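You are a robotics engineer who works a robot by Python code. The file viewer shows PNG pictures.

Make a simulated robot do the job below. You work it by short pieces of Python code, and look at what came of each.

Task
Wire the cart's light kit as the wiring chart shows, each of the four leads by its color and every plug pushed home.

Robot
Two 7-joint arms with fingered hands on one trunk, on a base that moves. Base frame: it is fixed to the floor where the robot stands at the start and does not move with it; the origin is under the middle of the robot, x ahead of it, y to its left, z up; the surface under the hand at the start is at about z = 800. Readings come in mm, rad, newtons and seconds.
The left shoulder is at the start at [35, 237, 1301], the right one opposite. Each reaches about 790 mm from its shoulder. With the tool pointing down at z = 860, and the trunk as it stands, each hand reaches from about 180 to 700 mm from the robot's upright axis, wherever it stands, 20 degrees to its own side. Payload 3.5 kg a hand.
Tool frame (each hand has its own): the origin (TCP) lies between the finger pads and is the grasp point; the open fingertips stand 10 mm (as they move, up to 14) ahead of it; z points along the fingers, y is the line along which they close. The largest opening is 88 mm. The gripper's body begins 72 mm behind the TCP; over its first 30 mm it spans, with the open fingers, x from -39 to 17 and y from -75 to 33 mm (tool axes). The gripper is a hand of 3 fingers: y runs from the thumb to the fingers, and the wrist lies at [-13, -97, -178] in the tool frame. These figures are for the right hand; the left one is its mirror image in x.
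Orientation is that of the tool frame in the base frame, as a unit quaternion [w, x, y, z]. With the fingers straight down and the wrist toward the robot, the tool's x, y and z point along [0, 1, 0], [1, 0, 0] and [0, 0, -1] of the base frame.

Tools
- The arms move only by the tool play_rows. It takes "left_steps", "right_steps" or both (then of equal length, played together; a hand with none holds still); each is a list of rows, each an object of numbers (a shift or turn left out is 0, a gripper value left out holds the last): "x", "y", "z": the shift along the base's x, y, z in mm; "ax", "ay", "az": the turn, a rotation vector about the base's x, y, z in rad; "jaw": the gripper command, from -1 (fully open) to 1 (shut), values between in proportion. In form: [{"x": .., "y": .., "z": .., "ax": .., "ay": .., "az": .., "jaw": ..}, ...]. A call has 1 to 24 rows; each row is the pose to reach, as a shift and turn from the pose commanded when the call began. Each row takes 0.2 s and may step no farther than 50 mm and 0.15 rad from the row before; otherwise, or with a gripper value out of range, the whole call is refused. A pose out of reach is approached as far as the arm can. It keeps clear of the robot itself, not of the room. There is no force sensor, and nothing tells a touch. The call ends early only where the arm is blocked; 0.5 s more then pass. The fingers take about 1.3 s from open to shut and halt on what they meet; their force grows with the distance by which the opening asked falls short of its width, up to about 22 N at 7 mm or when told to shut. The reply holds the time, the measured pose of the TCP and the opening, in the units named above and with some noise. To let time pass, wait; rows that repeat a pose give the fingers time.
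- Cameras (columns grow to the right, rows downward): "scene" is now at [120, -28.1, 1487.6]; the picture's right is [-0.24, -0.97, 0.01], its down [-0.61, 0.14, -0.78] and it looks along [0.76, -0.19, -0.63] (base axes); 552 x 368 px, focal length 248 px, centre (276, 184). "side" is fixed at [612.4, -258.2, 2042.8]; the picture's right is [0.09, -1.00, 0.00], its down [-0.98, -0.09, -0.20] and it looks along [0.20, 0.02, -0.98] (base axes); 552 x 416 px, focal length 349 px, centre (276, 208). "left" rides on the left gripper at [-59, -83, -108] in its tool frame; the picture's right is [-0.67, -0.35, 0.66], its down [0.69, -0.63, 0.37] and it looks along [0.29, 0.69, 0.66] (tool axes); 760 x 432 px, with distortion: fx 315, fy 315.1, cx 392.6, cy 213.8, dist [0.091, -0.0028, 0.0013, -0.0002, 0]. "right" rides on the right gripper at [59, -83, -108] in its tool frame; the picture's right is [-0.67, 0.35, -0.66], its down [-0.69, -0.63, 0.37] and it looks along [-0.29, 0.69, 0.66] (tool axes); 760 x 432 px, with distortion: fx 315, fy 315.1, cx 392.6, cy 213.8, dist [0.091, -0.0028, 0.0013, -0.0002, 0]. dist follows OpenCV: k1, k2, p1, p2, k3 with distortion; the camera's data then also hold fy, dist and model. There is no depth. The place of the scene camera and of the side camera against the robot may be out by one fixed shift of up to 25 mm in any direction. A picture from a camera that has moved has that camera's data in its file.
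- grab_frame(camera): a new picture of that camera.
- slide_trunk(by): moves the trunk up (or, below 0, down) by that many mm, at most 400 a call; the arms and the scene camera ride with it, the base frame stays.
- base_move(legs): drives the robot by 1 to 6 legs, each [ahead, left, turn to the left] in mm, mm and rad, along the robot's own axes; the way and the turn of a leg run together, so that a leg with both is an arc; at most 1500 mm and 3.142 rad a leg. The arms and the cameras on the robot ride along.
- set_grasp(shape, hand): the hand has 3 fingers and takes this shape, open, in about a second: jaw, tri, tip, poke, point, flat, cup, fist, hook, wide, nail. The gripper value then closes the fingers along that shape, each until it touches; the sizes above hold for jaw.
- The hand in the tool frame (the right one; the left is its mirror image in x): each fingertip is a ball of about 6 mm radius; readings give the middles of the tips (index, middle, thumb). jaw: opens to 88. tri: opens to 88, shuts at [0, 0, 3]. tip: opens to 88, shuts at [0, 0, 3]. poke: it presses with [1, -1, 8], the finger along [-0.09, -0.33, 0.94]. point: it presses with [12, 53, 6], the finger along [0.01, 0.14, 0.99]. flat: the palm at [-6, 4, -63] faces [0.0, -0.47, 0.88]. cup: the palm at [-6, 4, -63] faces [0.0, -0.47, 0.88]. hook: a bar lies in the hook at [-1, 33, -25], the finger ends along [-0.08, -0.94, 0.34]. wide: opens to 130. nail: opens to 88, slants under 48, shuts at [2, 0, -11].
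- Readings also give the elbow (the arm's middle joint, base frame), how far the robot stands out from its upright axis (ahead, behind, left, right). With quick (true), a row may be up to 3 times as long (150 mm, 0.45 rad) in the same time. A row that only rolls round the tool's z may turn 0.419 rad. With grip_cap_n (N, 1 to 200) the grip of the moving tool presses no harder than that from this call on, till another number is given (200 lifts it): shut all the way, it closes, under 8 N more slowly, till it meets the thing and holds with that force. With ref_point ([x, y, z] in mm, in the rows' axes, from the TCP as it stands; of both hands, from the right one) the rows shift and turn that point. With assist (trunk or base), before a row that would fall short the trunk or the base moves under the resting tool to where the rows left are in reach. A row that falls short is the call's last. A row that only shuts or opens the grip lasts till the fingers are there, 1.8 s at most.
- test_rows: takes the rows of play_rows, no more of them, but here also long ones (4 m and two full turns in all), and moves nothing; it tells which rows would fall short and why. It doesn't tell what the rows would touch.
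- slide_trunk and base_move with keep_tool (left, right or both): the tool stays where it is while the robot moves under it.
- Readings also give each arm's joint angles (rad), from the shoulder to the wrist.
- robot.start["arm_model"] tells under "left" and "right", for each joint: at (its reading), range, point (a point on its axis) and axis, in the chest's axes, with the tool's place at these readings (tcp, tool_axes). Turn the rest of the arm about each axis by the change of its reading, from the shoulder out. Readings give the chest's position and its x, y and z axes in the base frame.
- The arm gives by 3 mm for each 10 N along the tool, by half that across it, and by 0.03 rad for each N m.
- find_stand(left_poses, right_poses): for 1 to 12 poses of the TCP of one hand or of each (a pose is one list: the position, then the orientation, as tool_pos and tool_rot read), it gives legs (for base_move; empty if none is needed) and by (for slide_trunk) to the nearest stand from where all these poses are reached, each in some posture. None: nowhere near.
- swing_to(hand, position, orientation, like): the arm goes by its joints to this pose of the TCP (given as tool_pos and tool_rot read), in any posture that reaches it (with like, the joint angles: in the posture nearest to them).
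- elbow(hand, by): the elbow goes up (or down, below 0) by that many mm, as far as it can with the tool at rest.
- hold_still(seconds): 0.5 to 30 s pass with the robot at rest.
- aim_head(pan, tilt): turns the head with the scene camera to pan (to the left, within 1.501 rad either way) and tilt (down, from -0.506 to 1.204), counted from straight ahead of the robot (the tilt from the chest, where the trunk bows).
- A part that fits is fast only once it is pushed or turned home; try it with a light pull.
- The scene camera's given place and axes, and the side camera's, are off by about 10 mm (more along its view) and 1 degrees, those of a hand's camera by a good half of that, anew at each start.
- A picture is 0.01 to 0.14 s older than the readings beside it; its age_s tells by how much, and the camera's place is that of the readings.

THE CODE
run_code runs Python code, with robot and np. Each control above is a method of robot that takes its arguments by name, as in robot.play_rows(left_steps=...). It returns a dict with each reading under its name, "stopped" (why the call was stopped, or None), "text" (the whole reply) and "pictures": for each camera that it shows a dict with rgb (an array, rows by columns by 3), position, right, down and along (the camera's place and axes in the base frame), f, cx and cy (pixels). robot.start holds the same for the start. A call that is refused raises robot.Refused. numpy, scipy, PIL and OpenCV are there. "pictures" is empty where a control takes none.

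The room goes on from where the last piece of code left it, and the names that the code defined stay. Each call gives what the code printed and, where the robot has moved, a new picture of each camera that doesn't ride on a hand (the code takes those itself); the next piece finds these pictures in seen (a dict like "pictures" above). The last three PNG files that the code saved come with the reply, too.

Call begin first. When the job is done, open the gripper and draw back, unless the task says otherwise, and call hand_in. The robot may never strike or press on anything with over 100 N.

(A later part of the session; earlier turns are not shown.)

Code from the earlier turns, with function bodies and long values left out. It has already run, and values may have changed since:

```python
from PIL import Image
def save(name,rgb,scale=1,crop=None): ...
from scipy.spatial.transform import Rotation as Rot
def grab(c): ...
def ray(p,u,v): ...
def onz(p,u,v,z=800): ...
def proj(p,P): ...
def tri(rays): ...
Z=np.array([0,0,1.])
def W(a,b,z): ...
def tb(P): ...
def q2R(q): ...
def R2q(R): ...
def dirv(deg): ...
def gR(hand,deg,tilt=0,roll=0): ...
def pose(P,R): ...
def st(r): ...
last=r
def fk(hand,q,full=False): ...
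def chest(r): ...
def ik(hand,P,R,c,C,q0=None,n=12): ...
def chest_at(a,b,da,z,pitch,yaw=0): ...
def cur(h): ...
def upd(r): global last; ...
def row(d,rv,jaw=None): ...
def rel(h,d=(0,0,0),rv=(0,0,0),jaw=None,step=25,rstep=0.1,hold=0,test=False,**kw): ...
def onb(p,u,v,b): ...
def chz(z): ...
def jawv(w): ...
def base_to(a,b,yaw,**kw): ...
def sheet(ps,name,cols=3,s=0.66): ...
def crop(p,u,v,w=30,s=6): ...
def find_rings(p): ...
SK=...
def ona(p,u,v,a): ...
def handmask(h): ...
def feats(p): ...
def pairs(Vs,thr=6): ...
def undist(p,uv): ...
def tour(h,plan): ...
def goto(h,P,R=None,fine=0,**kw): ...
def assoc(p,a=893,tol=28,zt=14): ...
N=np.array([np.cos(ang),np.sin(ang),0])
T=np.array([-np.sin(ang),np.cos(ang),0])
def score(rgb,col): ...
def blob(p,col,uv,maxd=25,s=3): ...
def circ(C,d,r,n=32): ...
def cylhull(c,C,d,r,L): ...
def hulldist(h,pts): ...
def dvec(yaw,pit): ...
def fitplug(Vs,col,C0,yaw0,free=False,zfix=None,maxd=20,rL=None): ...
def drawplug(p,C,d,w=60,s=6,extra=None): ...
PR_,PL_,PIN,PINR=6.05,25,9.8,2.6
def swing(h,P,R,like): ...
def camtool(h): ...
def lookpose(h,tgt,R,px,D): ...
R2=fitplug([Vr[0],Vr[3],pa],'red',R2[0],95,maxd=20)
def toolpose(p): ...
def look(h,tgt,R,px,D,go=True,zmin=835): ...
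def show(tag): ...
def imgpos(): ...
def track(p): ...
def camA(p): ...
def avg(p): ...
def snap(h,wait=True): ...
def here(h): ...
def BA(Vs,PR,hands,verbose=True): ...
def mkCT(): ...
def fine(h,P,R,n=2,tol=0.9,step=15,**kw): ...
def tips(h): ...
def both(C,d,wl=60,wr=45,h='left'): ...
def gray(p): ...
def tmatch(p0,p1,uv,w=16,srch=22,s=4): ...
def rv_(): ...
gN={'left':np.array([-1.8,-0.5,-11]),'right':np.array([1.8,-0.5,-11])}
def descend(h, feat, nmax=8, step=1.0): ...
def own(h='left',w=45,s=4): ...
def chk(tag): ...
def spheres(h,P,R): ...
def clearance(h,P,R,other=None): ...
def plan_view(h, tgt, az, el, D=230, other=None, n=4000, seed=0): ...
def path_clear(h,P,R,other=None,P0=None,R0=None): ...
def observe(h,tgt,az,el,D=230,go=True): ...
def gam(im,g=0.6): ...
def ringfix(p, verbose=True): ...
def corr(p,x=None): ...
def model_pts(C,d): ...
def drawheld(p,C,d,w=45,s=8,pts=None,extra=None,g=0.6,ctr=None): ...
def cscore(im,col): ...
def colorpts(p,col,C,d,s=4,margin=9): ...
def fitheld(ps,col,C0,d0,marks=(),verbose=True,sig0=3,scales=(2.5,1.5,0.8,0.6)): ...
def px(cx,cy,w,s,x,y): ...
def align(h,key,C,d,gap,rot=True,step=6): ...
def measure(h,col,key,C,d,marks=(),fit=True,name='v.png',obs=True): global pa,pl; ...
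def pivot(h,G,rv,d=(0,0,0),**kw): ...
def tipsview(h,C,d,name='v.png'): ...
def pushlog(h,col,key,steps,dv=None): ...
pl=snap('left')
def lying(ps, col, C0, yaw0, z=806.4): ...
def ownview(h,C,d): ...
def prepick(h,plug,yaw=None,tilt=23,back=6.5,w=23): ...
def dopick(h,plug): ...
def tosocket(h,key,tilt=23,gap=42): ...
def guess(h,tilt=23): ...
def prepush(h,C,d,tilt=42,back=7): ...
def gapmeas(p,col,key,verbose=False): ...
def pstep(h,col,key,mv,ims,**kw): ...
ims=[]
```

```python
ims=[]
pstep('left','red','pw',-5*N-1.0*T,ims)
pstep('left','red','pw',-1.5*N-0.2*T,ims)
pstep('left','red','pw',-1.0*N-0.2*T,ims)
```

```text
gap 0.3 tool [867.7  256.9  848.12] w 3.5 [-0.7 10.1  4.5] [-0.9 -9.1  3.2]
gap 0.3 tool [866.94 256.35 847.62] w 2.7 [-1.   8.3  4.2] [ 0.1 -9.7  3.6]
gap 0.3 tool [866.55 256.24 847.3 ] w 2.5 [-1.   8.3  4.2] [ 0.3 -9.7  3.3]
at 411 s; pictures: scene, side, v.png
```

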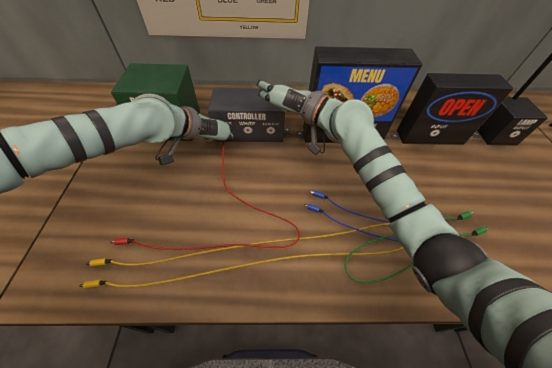

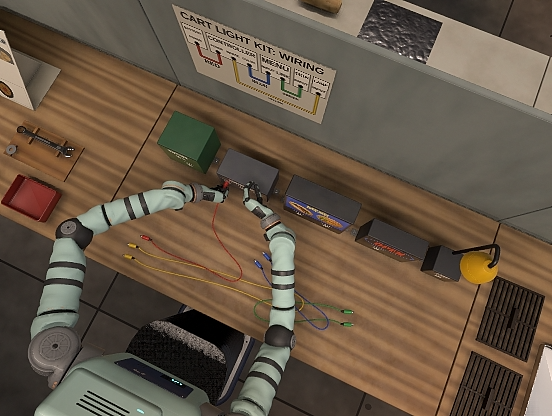

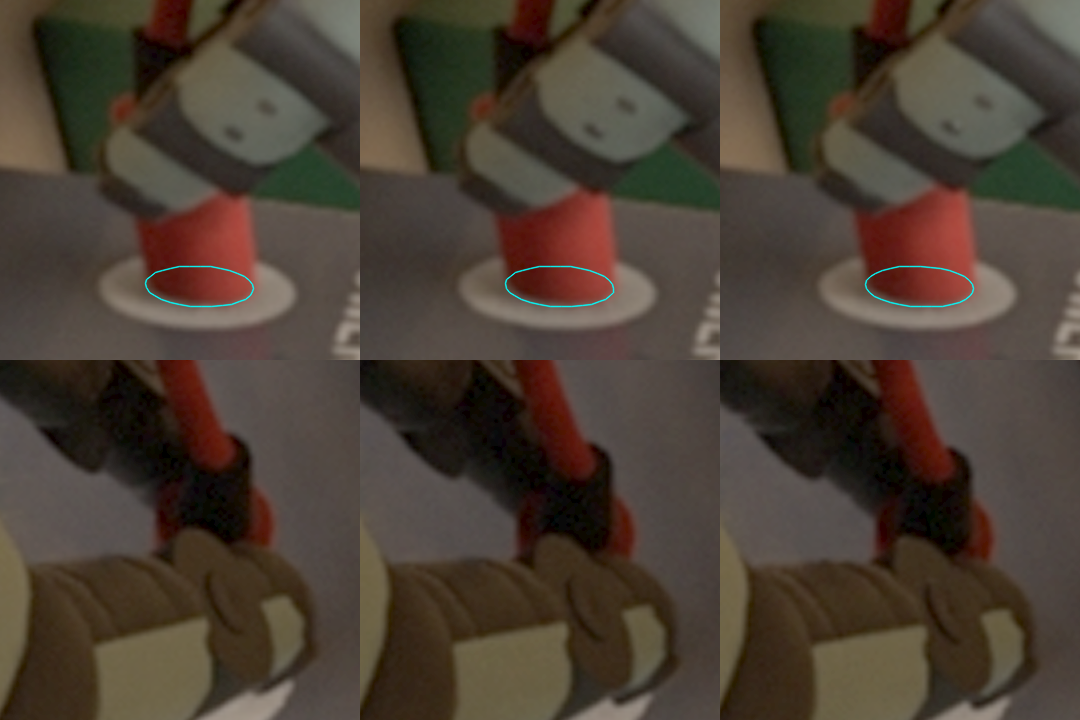

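```python
ims=[]
rel('left',2.0*N+0.2*T,hold=2)
rel('left',jaw=jawv(24));rel('left',jaw=jawv(24),hold=1)
rel('left',-8*N+14*Z,step=6);rel('left',-25*N+30*Z,step=15)
pstep('left','red','pw',None,ims)
C,d=measure('left','red','pw',SK['pw']-N*12.8,N,name='v0.png')
```

```text
gap 0.7 tool [832.92 255.65 892.86] w 24.9 [ 0.2 18.   2.8] [  0.  -16.7   0.8]
held [877.46 255.87 845.61] yaw,pitch [-1.68 -1.26] tip [899.75 255.21 845.12] sd [0.15 0.1  0.07 0.73 0.52]
tip-socket [9.32 0.06 0.05] w 24.9 tool [833.1  255.66 892.96]
at 416 s; pictures: scene, side, v.png, v0.png
```

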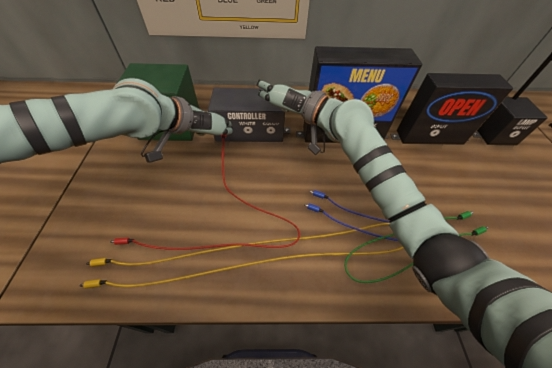

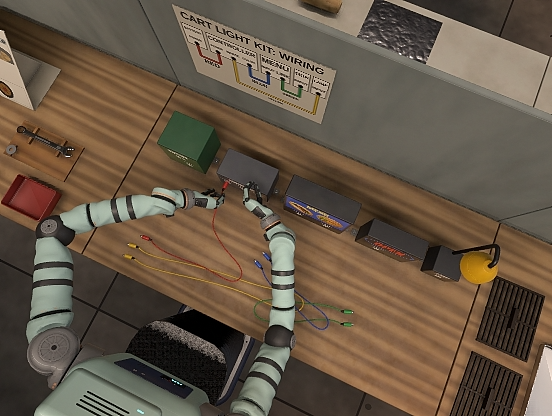

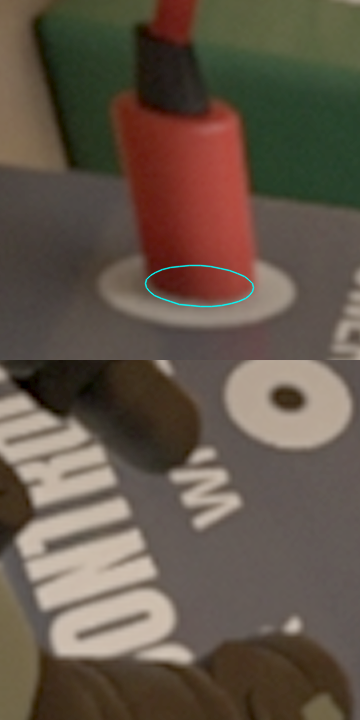

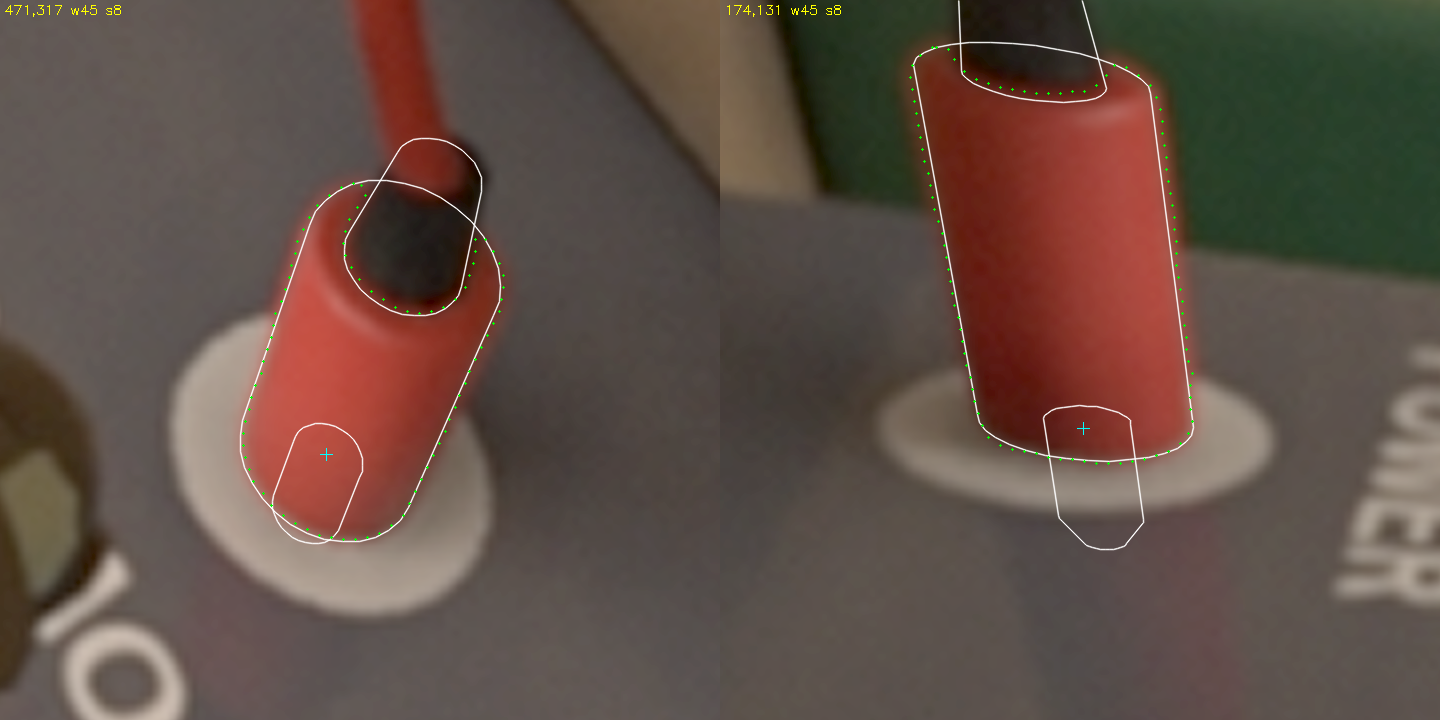

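```python
def safe_goto(h,P,R,**kw):
    o_='left' if h=='right' else 'right';other=spheres(o_,*cur(o_))
    pc=path_clear(h,P,R,other);t=goto(h,P,R,test=True)
    if pc<-2 or not t.startswith('every'): print('NOT MOVED',h,round(pc),t[:250]);return False
    goto(h,P,R,**kw);return True
rel('right',-N*110+Z*20-T*30)
safe_goto('right',W(660,-40,950),gR('right',-20,0))
safe_goto('left',W(700,330,920),gR('left',60,20))
r=base_to(150,280,0);st(r)
print(goto('left',W(600,480,870),gR('left',90,0),test=True))
```

```text
left tb [636.92 481.32 921.3 ] w 24.9 q [1.07, 1.159, -0.993, 2.211, 1.157, -1.553, 1.159] elb [ 412.24  750.7  1094.6 ]
right tb [596.07 112.42 951.3 ] w 2.9 q [0.803, 1.054, -0.468, 2.035, 1.95, -1.518, 0.148] elb [ 382.06 -185.29 1045.6 ]
base [141.37 281.56] -0.34 chest [ 164.41  285.05 1146.  ] pitch -7.86850206643117 [[0.9337, -0.3275, -0.1446], [0.3308, 0.9437, -0.0014], [0.1369, -0.0465, 0.9895]] [-223.0, 232.0] [525.0, 257.0, 532.0, 543.0] stopped None t 425.8
every row is in reach
left fingertips at the last pose, as now bent (base frame): [[743.0, 248.0, 866.0], [725.0, 261.0, 909.0], [709.0, 260.0, 867.0]]
at 426 s; pictures: scene, side
```

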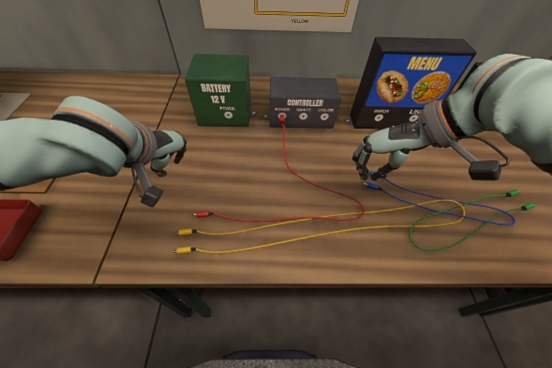

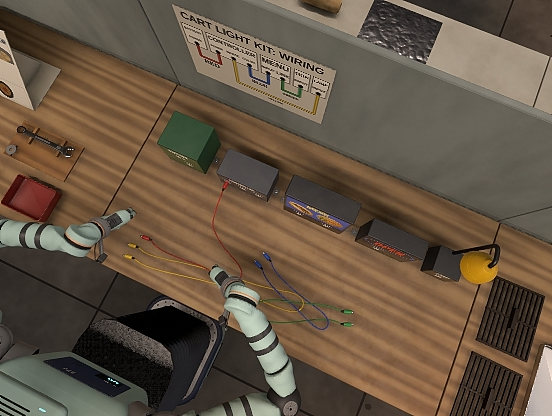

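```python
upd(robot.set_grasp(shape='nail',hand='left'));rel('left',jaw=jawv(40))
Vq=tour('left',[((590,500,880),90,0,0),((600,440,850),96,20,0)])
R2=lying(Vq,'red',R2[0],96)
i0=prepick('left',R2,back=6)
Image.fromarray(i0).save('v0.png');st(last)
```

```text
red 2 [596.51 435.14 806.4 ] yaw,pitch [94.91  0.  ] r,L 6.2 25 med 1.19
held [596.57 434.89 806.29] yaw,pitch [97.66  8.58] tip [593.63 456.74 809.62] sd [0.18 0.11 0.31 1.48 2.6 ]
fine left 1 [ 1.65 -0.52 -1.03] 0.22
fine left 1 [0.42 0.07 1.64] 0.57
[array([18.63,  1.59,  1.25]), array([-17.37,  -1.45,   2.43])]
left tb [596.78 435.2  804.5 ] w 23.0 q [1.044, 0.696, -1.269, 1.983, 1.264, -2.361, 2.271] elb [ 457.47  648.18 1006.5 ]
right tb [596.71 109.36 951.  ] w 2.9 q [0.805, 1.054, -0.468, 2.035, 1.95, -1.518, 0.148] elb [ 382.06 -185.29 1045.6 ]
base [141.47 281.27] -0.34 chest [ 163.86  281.15 1145.2 ] pitch -7.885854535985181 [[0.9336, -0.3274, -0.1456], [0.331, 0.9436, 0.0006], [0.1372, -0.0487, 0.9893]] [-223.0, 232.0] [505.0, 257.0, 421.0, 545.0] stopped None t 437.1
at 437 s; pictures: scene, side, v.png, v0.png
```

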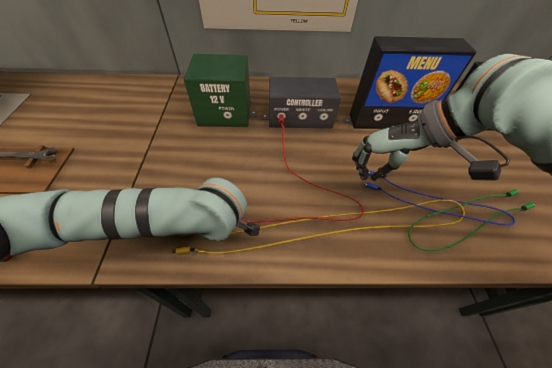

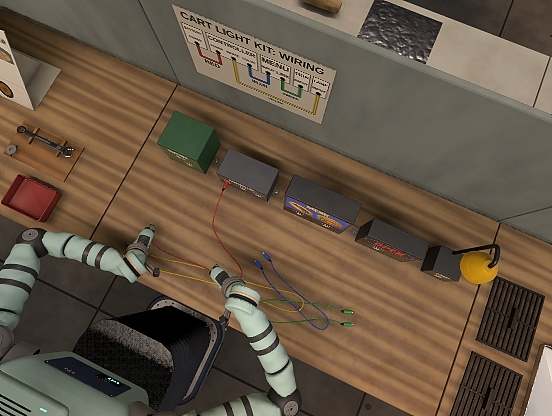

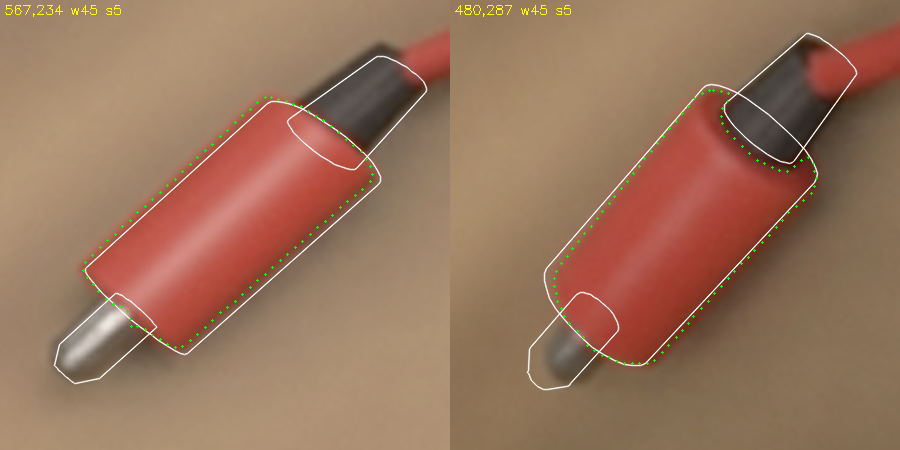

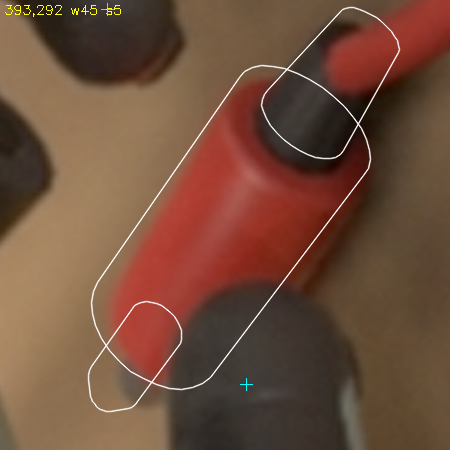

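```python
def lying(ps,col,C0,yaw0,z=806.4):
    C,d,yaw=fitplug(ps,col,C0,yaw0,zfix=z,maxd=25)
    Image.fromarray(np.hstack([drawheld(p,C,d,45,5) for p in ps])).save('v.png')
    return C,d,yaw
R2=(R2[0],dirv(95),95)
rel('left',-0.6*N-1.0*Z,rv=-Z*np.radians(2.5),hold=1)
ims=dopick('left',R2);Image.fromarray(np.hstack(ims)).save('v.png')
```

```text
1 z 812.2 got 0.4 index [-0.02  0.02] thumb [-0.09  0.01]
2 z 811.2 got 1.5 index [ 0.03 -0.04] thumb [-0.07  0.06]
3 z 810.0 got 1.9 index [ 0.06 -0.08] thumb [-0.07  0.09]
4 z 809.3 got 2.2 index [ 0.08 -0.11] thumb [-0.18  0.15]
6.8 [[-3.3, 8.1, -10.3], [6.3, -2.9, -47.8], [-2.6, -13.6, -12.2]]
6.6 [[-3.3, 8.1, -10.3], [6.3, -2.9, -47.8], [-2.5, -12.9, -10.7]]
at 446 s; pictures: scene, side, v.png
```

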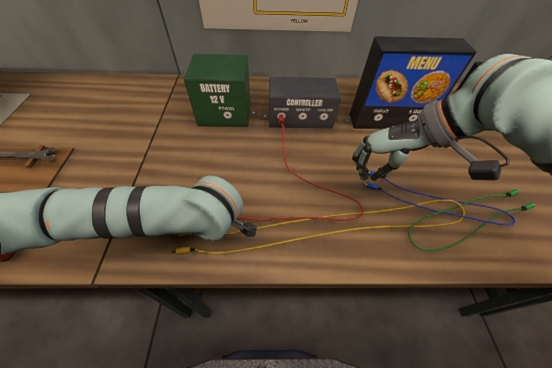

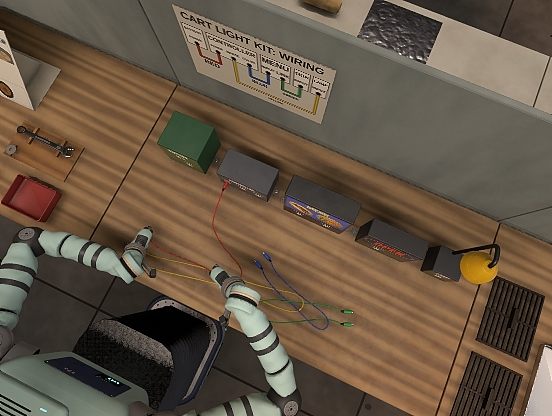

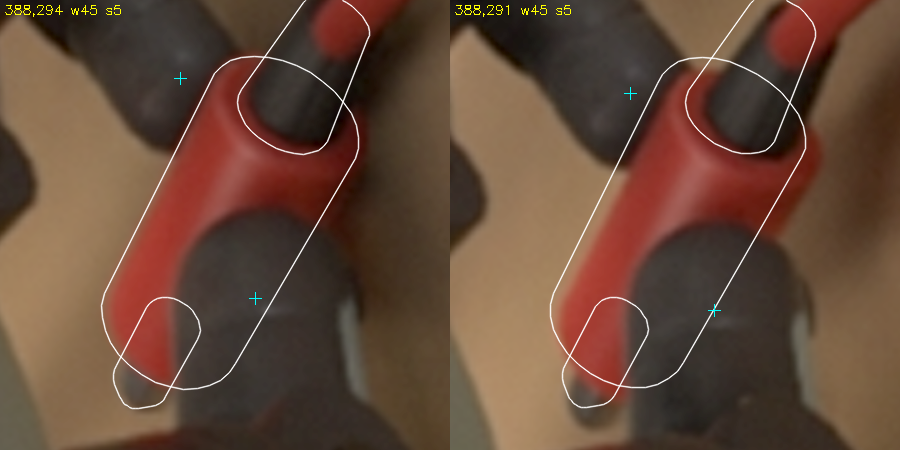

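```python
def descend(h,feat=None,nmax=9,step=1.0):
    p0_=snap(h);c0=corr(p0_);tp=tips(h);uvi=proj(c0,tp[0])[0];uvt=proj(c0,tp[2])[0]
    for i in range(1,nmax+1):
        rel(h,-Z*step,hold=2);p=snap(h,False)
        fi=tmatch(p0_,p,uvi,12,8);ft=tmatch(p0_,p,uvt,12,8)
        P,R=toolpose(p);z=(P+R@gN[h])[2]
        print(i,'z',z.round(1),'index',fi,'thumb',ft)
        if z<806.6 or (z<809 and max(np.linalg.norm(fi),np.linalg.norm(ft))>1.3): break
rel('left',-Z*16,step=5,hold=2)
rel('left',jaw=jawv(22),grip_cap_n=200);rel('left',jaw=jawv(22),hold=1)
rel('left',-dirv(95)*1.0,hold=1)
ims=dopick('left',R2);Image.fromarray(np.hstack(ims)).save('v.png')
```

```text
1 z 807.9 index [-0.39 -0.36] thumb [-0.03  0.05]
2 z 807.0 index [-1.53 -0.97] thumb [-1.07 -0.32]
9.4 [[-3.1, 8.5, -11.2], [6.6, -2.2, -46.4], [-1.7, -12.7, -11.6]]
9.1 [[-2.8, 9.5, -10.1], [6.2, -2.3, -46.5], [-2.4, -12.9, -11.7]]
at 456 s; pictures: scene, side, v.png
```

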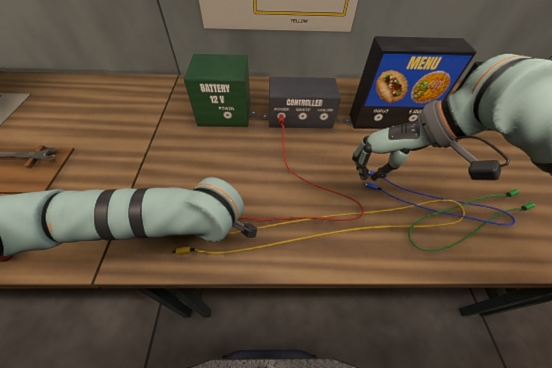

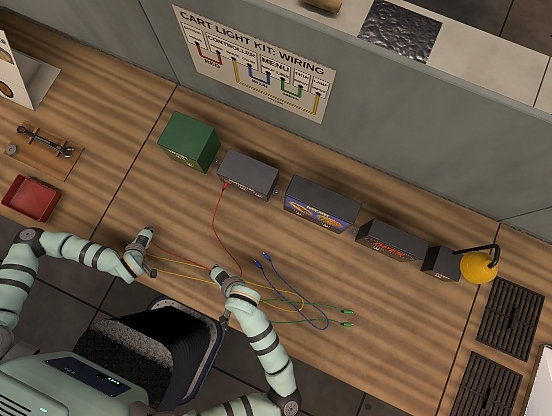

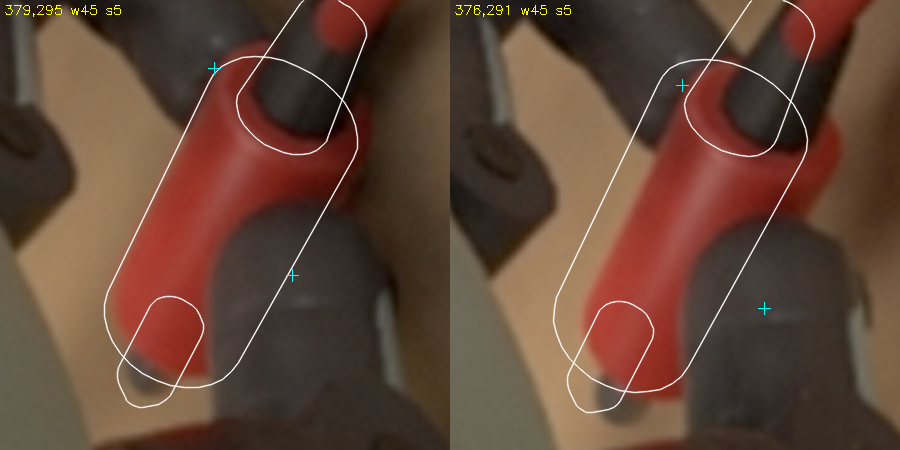

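```python
rel('left',jaw=1,grip_cap_n=8)
rel('left',Z*30,step=10)
goto('left',W(690,420,850),gR('left',45,23),step=12,rstep=0.06);print(last['left_grip_width'])
r=base_to(216,285,0);st(r)
Rn=gR('left',0,23);G=SK['bat']-N*42+Z*2
print(goto('left',G-Rn@gN['left'],Rn,test=True),clearance('left',G+N*24-Rn@gN['left'],Rn))
```

```text
8.4
left tb [763.88 424.71 853.1 ] w 8.4 q [1.162, 0.953, -1.229, 1.916, 0.93, -1.197, 0.853] elb [ 524.13  703.87 1076.  ]
right tb [671.98 113.72 950.9 ] w 2.9 q [0.803, 1.056, -0.466, 2.039, 1.95, -1.518, 0.15] elb [ 457.94 -181.78 1042.6 ]
base [220.91 284.02] -0.335 chest [ 239.26  285.77 1145.6 ] pitch -7.9321313515464915 [[0.934, -0.3259, -0.1462], [0.3295, 0.9442, 0.0003], [0.138, -0.0485, 0.9892]] [-223.0, 232.0] [569.0, 251.0, 480.0, 545.0] stopped None t 462.3
every row is in reach
left fingertips at the last pose, as now bent (base frame): [[931.0, 94.0, 846.0], [930.0, 106.0, 883.0], [938.0, 114.0, 848.0]] -4.350311423980884
at 462 s; pictures: scene, side
```

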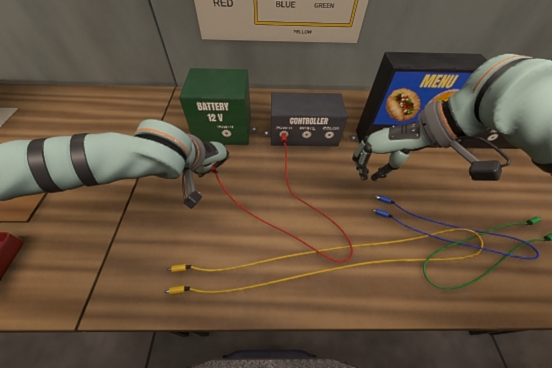

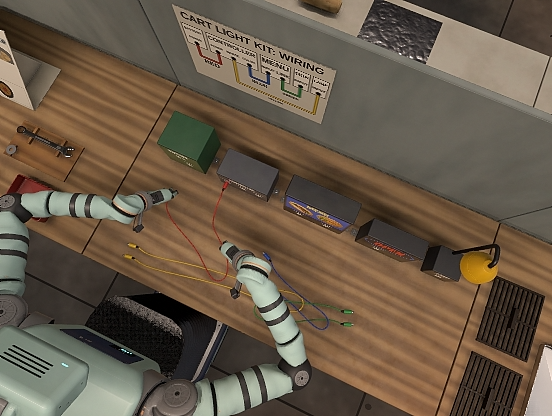

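```python
tosocket('left','bat')
pa=observe('right',SK['bat']-N*15,22,16,230)
if pa is not None:
    save('r.png',gam(pa['rgb']),1.5)
    C,d=guess('left');C,d=measure('left','red','bat',C,d)
```

```text
view [911.13 293.91 946.94] px [224.  74.] clear 23 23 reach 520
held [852.17 406.47 846.56] yaw,pitch [3.   5.37] tip [874.34 407.63 848.65] sd [0.13 0.14 0.11 0.85 0.7 ]
tip-socket [-16.04   2.2    3.51] w 8.9 tool [853.47 404.63 838.61]
at 469 s; pictures: scene, side, r.png, v.png
```

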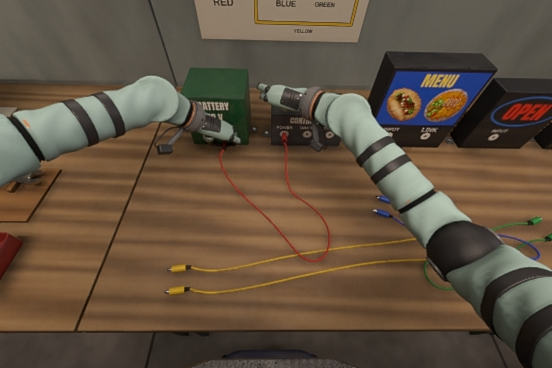

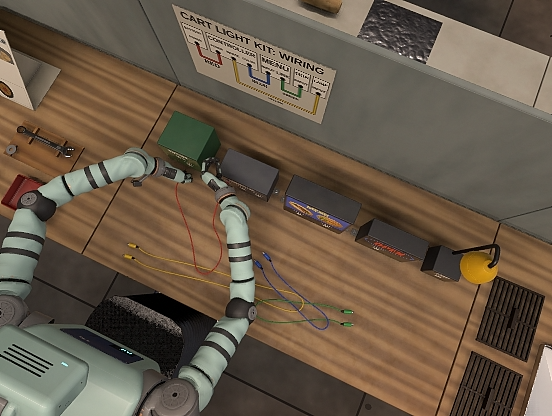

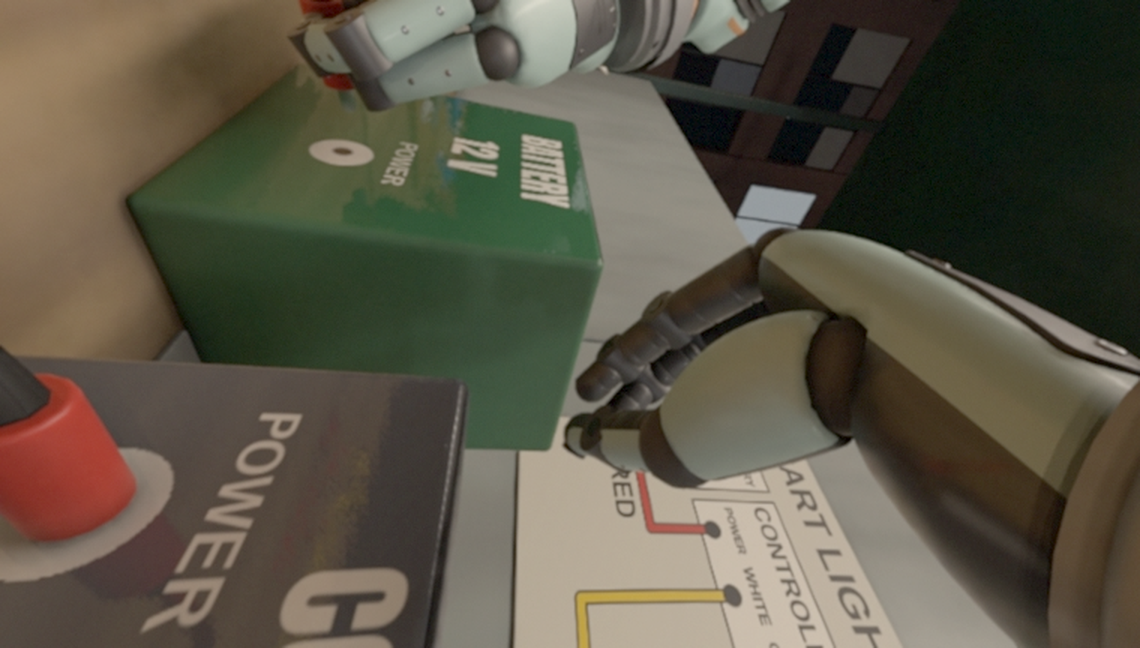

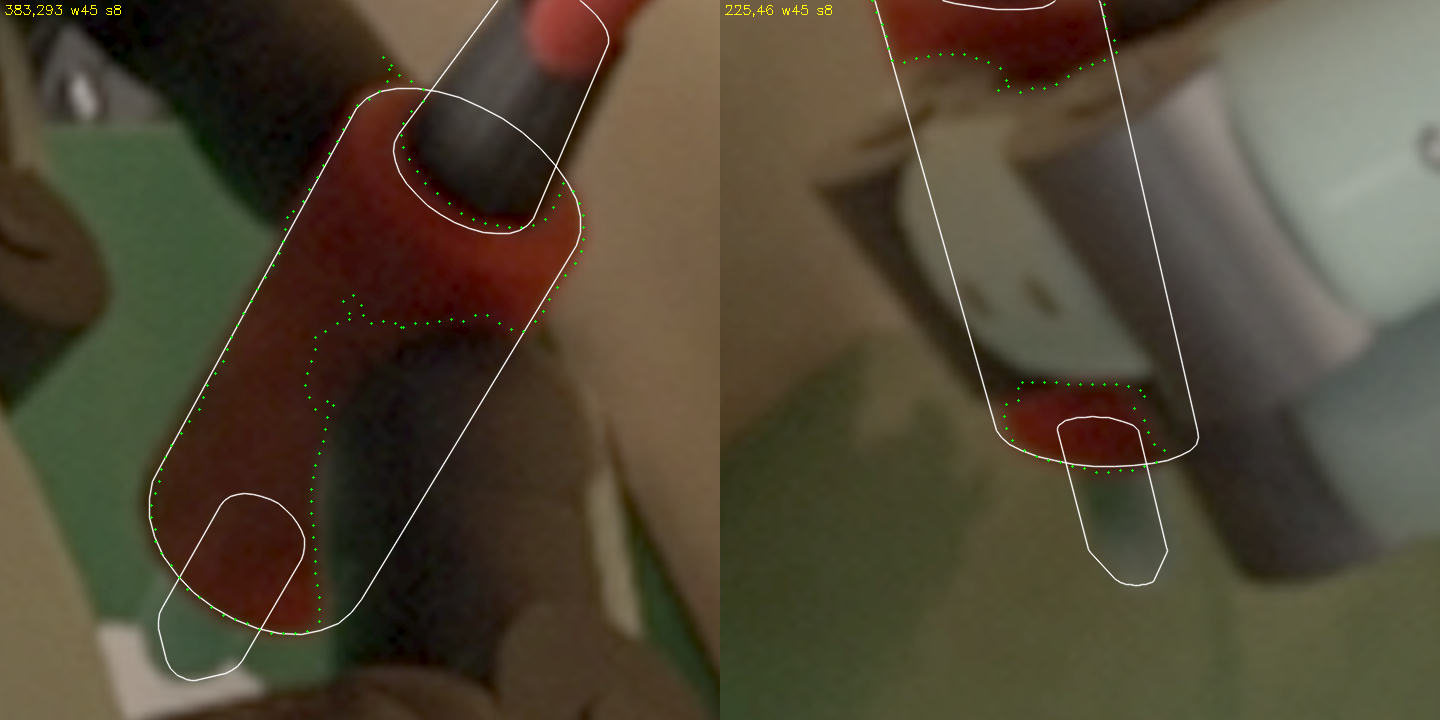

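```python
def yp(d): return np.degrees(np.arctan2(d@T,d@N)),np.degrees(np.arcsin(d[2]))
def align(h,key,C,d,gap,keep=(0,0),step=6):
    tip=model_pts(C,d)['tip'];P,R=here(h);dw=dvec(*keep)
    ax=np.cross(d,dw);rv=ax/max(1e-9,np.linalg.norm(ax))*np.arcsin(np.linalg.norm(ax))
    Q=Rot.from_rotvec(rv).as_matrix();want=SK[key]-N*gap
    Pn=want+Q@(P-tip)
    print('move',tb(Pn-P),np.degrees(tb(rv)))
    rel(h,Pn-P,rv,step=step,rstep=0.04,hold=2)
    return want-dw*(PL_/2+PIN),dw
C,d=align('left','bat',C,dvec(2.5,6.3),4,keep=(0,1.5))
C,d=measure('left','red','bat',C,d)
```

```text
move [11.15 -1.05 -2.04] [ 0.07  4.8  -2.49]
held [864.91 404.53 843.57] yaw,pitch [-3.03  1.77] tip [887.17 403.35 844.26] sd [0.12 0.13 0.11 0.77 0.65]
tip-socket [-3.22 -2.08 -0.88] w 8.8 tool [864.81 403.09 835.4 ]
at 472 s; pictures: scene, side, v.png
```

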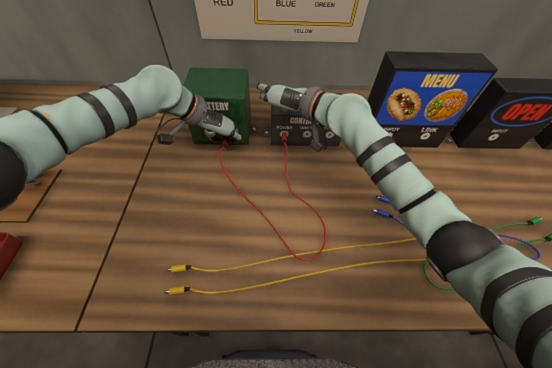

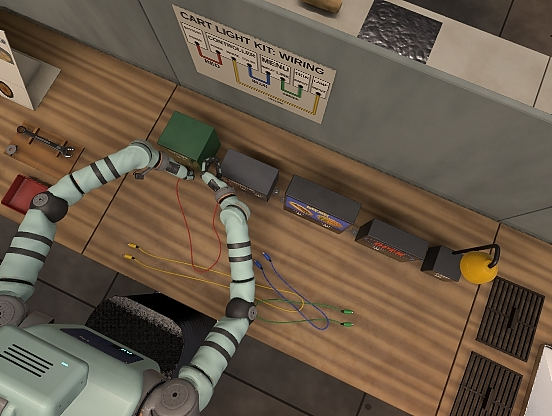

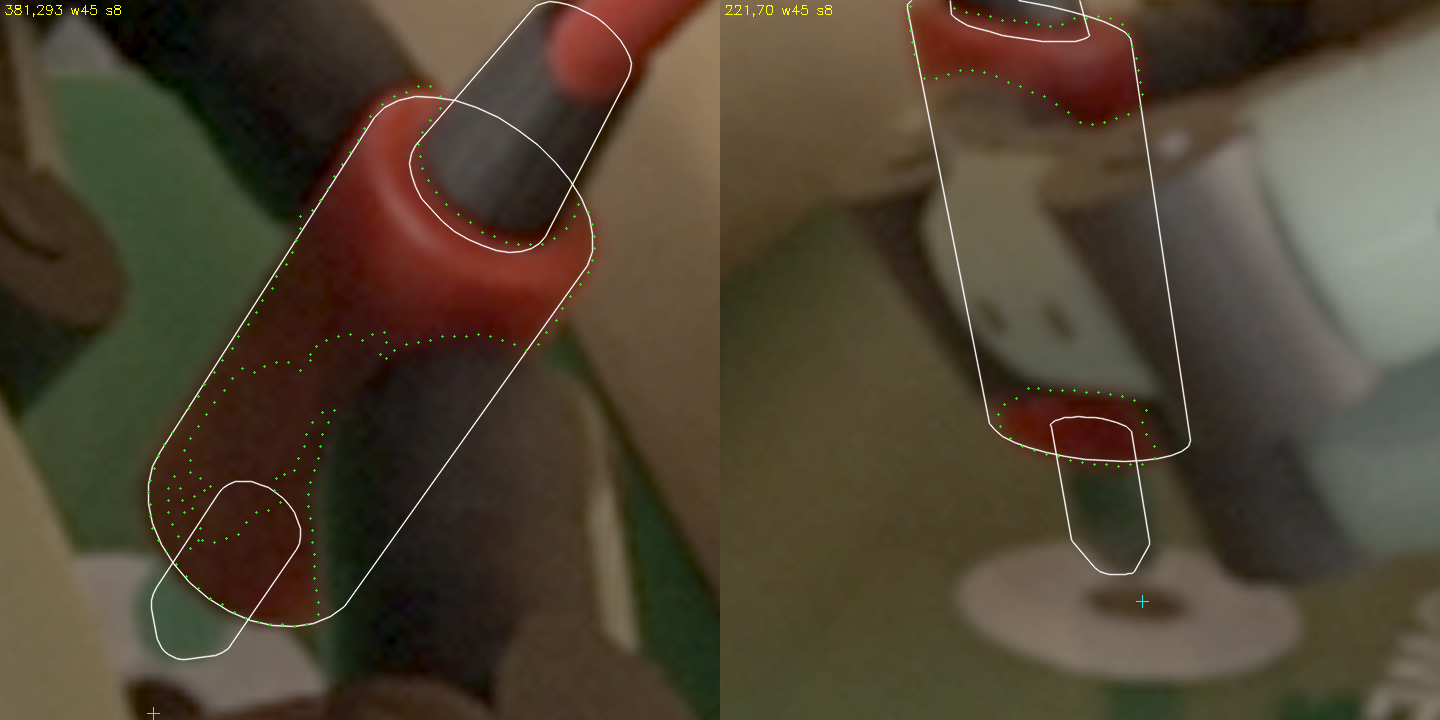

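```python
def tri2(a,b): return tri([ray(corr(pl),*a),ray(corr(pa),*b)])
pin=tri2(px(381,293,45,8,178,612),px(221,70,45,8,1119,535));hole=tri2(px(381,293,45,8,165,722),px(221,70,45,8,1136,604))
print(tb(pin[0]),pin[1],tb(hole[0]),hole[1],tb(pin[0]-hole[0]))
Image.fromarray(np.hstack([gam(crop(pl,360,335,25,14)),gam(crop(pa,225,90,25,14))])).save('v.png')
```

```text
[884.78 403.43 845.07] [np.float64(0.2381857878046958), np.float64(0.23818578780449504)] [871.42 374.12 849.14] [np.float64(6.698534781902173), np.float64(6.698534781902077)] [13.36 29.31 -4.07]
at 472 s; pictures: v.png
```

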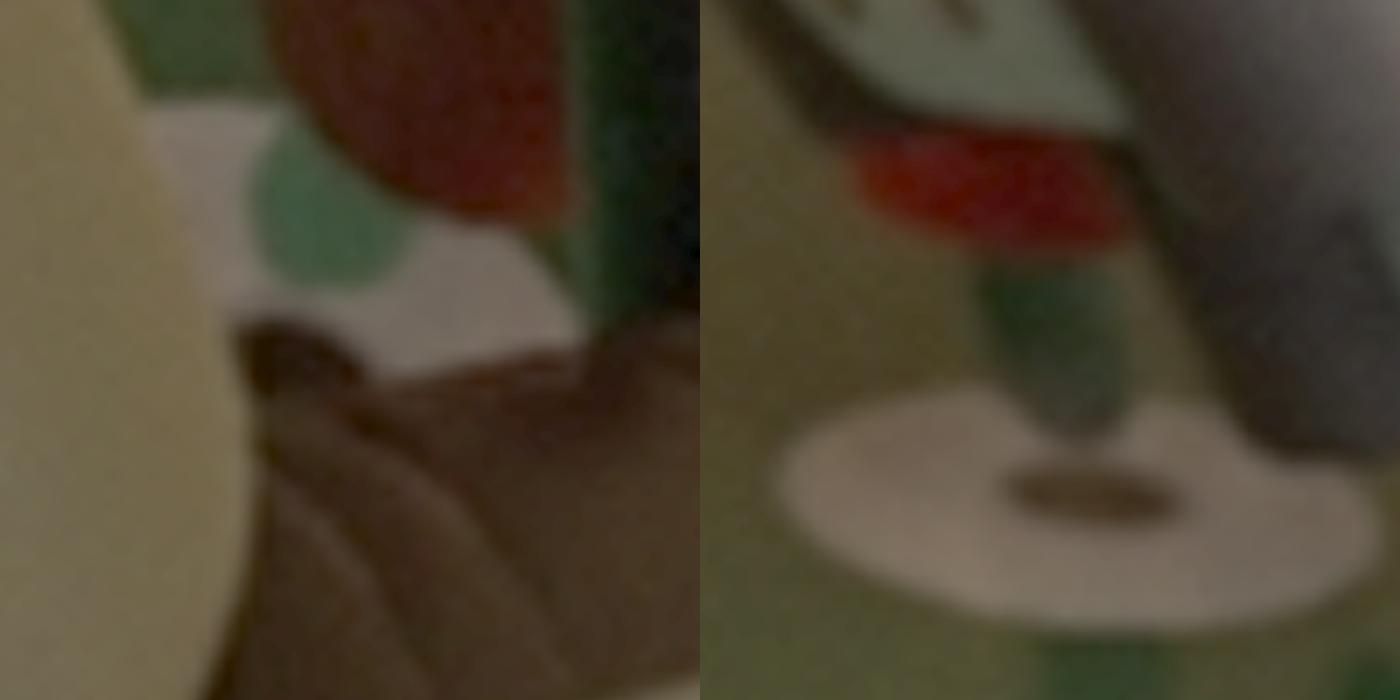

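```python
def px(cx,cy,w,s,x,y): 
    if x>=2*w*s: x-=2*w*s
    return np.array([cx-w+x/s,cy-w+y/s])
pin=tri2(px(360,335,25,14,333,205),px(225,90,25,14,1065,375));hole=tri2(px(360,335,25,14,288,395),px(225,90,25,14,1092,493))
print(tb(pin[0]),pin[1],tb(hole[0]),hole[1],tb(pin[0]-hole[0]))
```

```text
[884.72 403.61 845.02] [np.float64(0.11868505229972501), np.float64(0.1186850522997976)] [890.73 405.72 844.74] [np.float64(0.10347053689686123), np.float64(0.10347053689716627)] [-6.01 -2.1   0.28]
at 472 s; pictures: none, as the robot has not moved
```

```python
tip=model_pts(C,d)['tip']
pivot('left',tip,Z*np.radians(2),2.1*T-0.2*Z,hold=2)
rel('left',2*N,hold=1)
C,d=measure('left','red','bat',C+2.1*T+2*N+0.5*Z,d,name='v0.png')
```

```text
held [867.07 405.57 843.79] yaw,pitch [-1.44  1.44] tip [889.35 405.   844.35] sd [0.12 0.14 0.11 0.84 0.67]
tip-socket [-1.04 -0.42 -0.78] w 8.8 tool [867.7  403.52 835.11]
at 473 s; pictures: scene, side, v0.png
```

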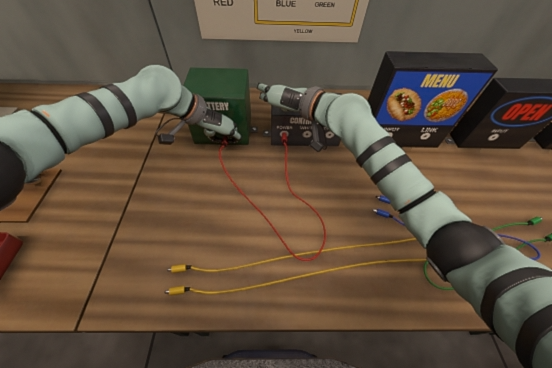

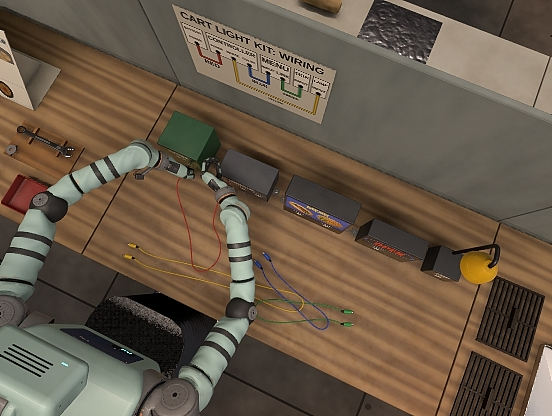

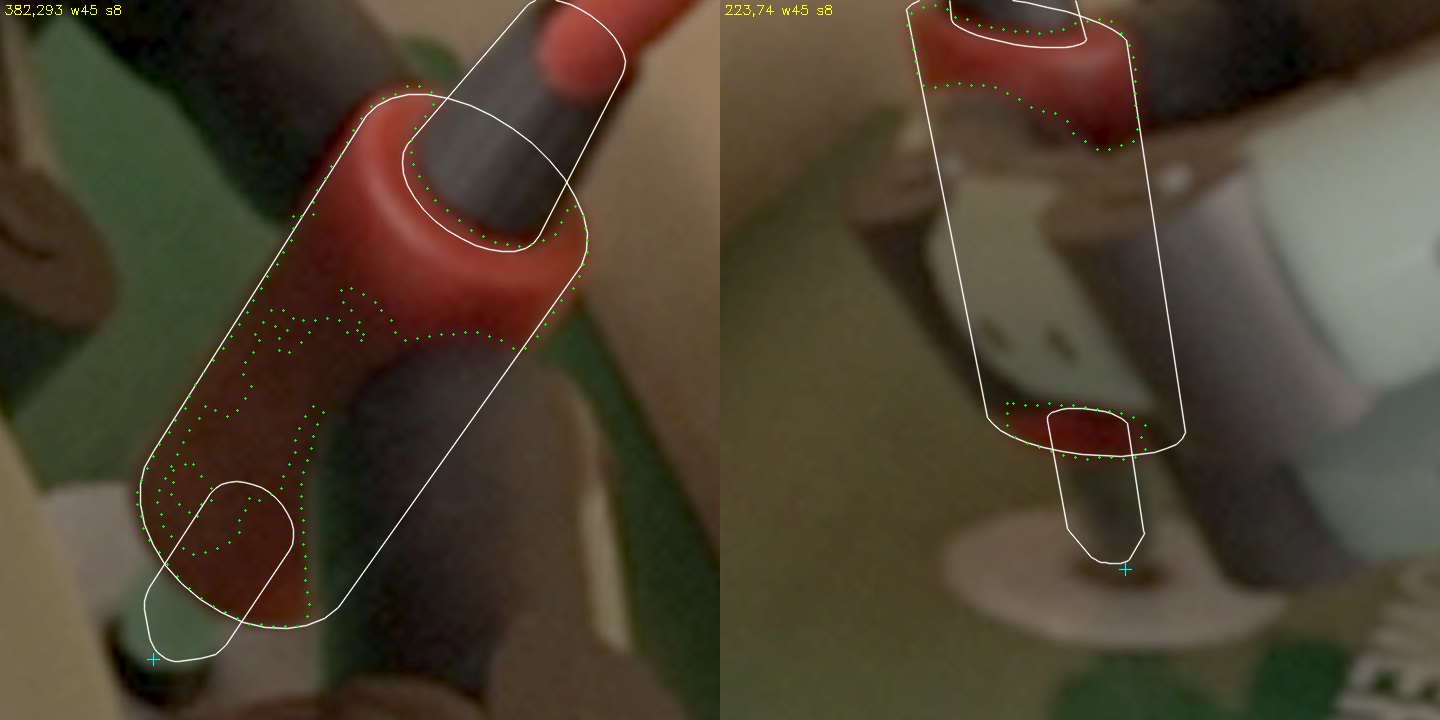

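```python
rel('left',0.6*T+1*N,hold=1);rel('left',4.5*N,step=1.5,hold=2)
C,d=measure('left','red','bat',C+0.6*T+4*N,d,name='v0.png')
```

```text
held [870.67 405.84 844.68] yaw,pitch [-1.05 -0.8 ] tip [892.97 405.43 844.37] sd [0.13 0.14 0.11 0.85 0.66]
tip-socket [ 2.58  0.   -0.77] w 8.0 tool [872.1  404.42 836.75]
at 476 s; pictures: scene, side, v0.png
```

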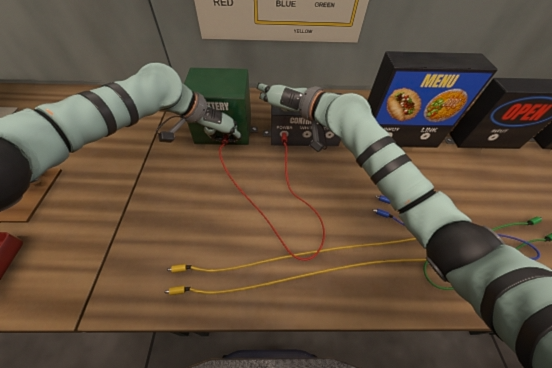

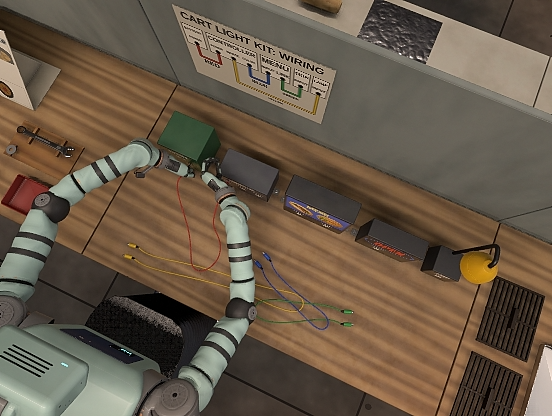

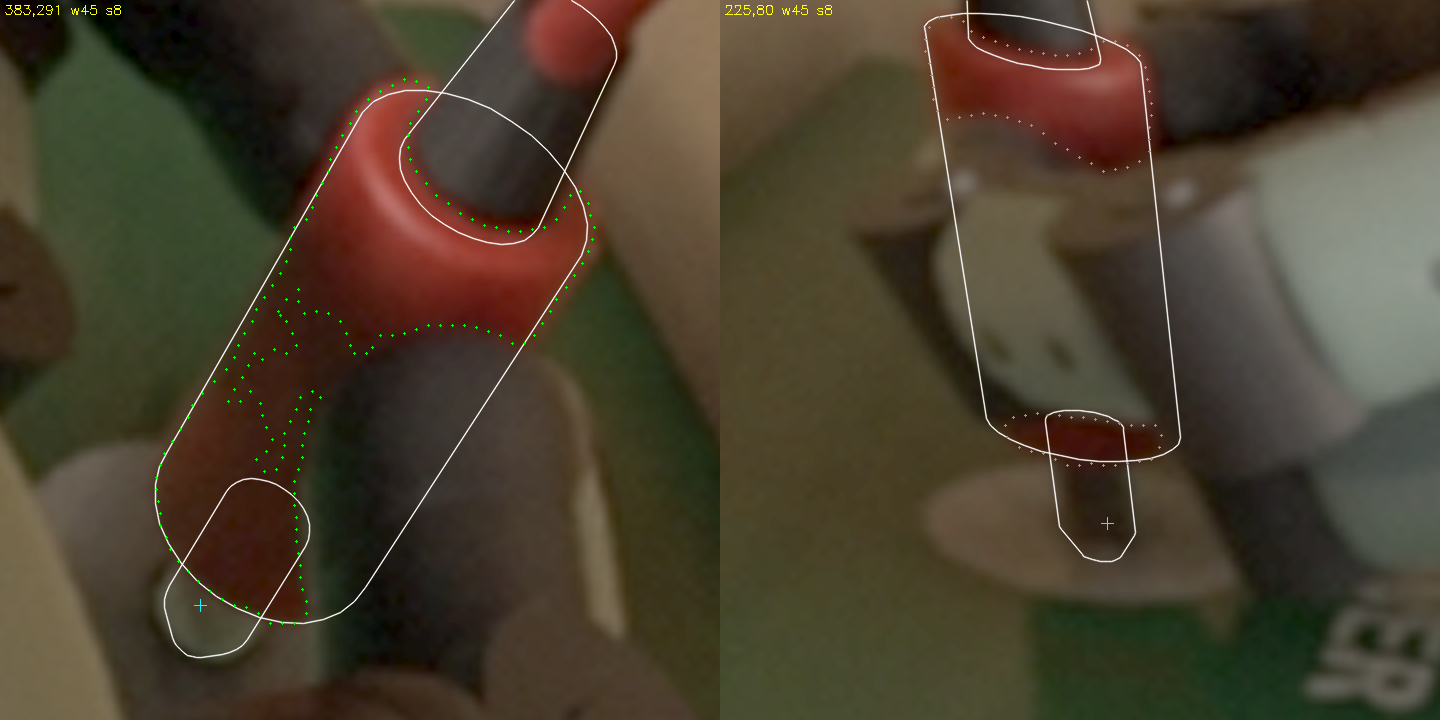

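```python
rel('left',1.5*N+0.3*T,jaw=1,grip_cap_n=14,hold=2)
pivot('left',C-d*5,-T*np.radians(10),1.5*N+0.3*T+0.7*Z,rstep=0.03,hold=2)
C,d=measure('left','red','bat',C+N,d,name='v0.png')
rel('left',3*N+0.6*T,step=1.5,hold=2)
C,d=measure('left','red','bat',C+N,d)
```

```text
held [873.3  404.58 845.02] yaw,pitch [-0.66  1.94] tip [895.59 404.32 845.78] sd [0.18 0.21 0.31 1.32 1.65]
tip-socket [ 5.2  -1.11  0.64] w 6.7 tool [875.92 403.95 837.73]
held [872.45 407.62 844.89] yaw,pitch [-2.57 -0.08] tip [894.72 406.62 844.86] sd [0.14 0.14 0.09 0.93 0.59]
tip-socket [ 4.33  1.2  -0.28] w 7.1 tool [878.3  406.17 838.15]
at 481 s; pictures: scene, side, v0.png, v.png
```

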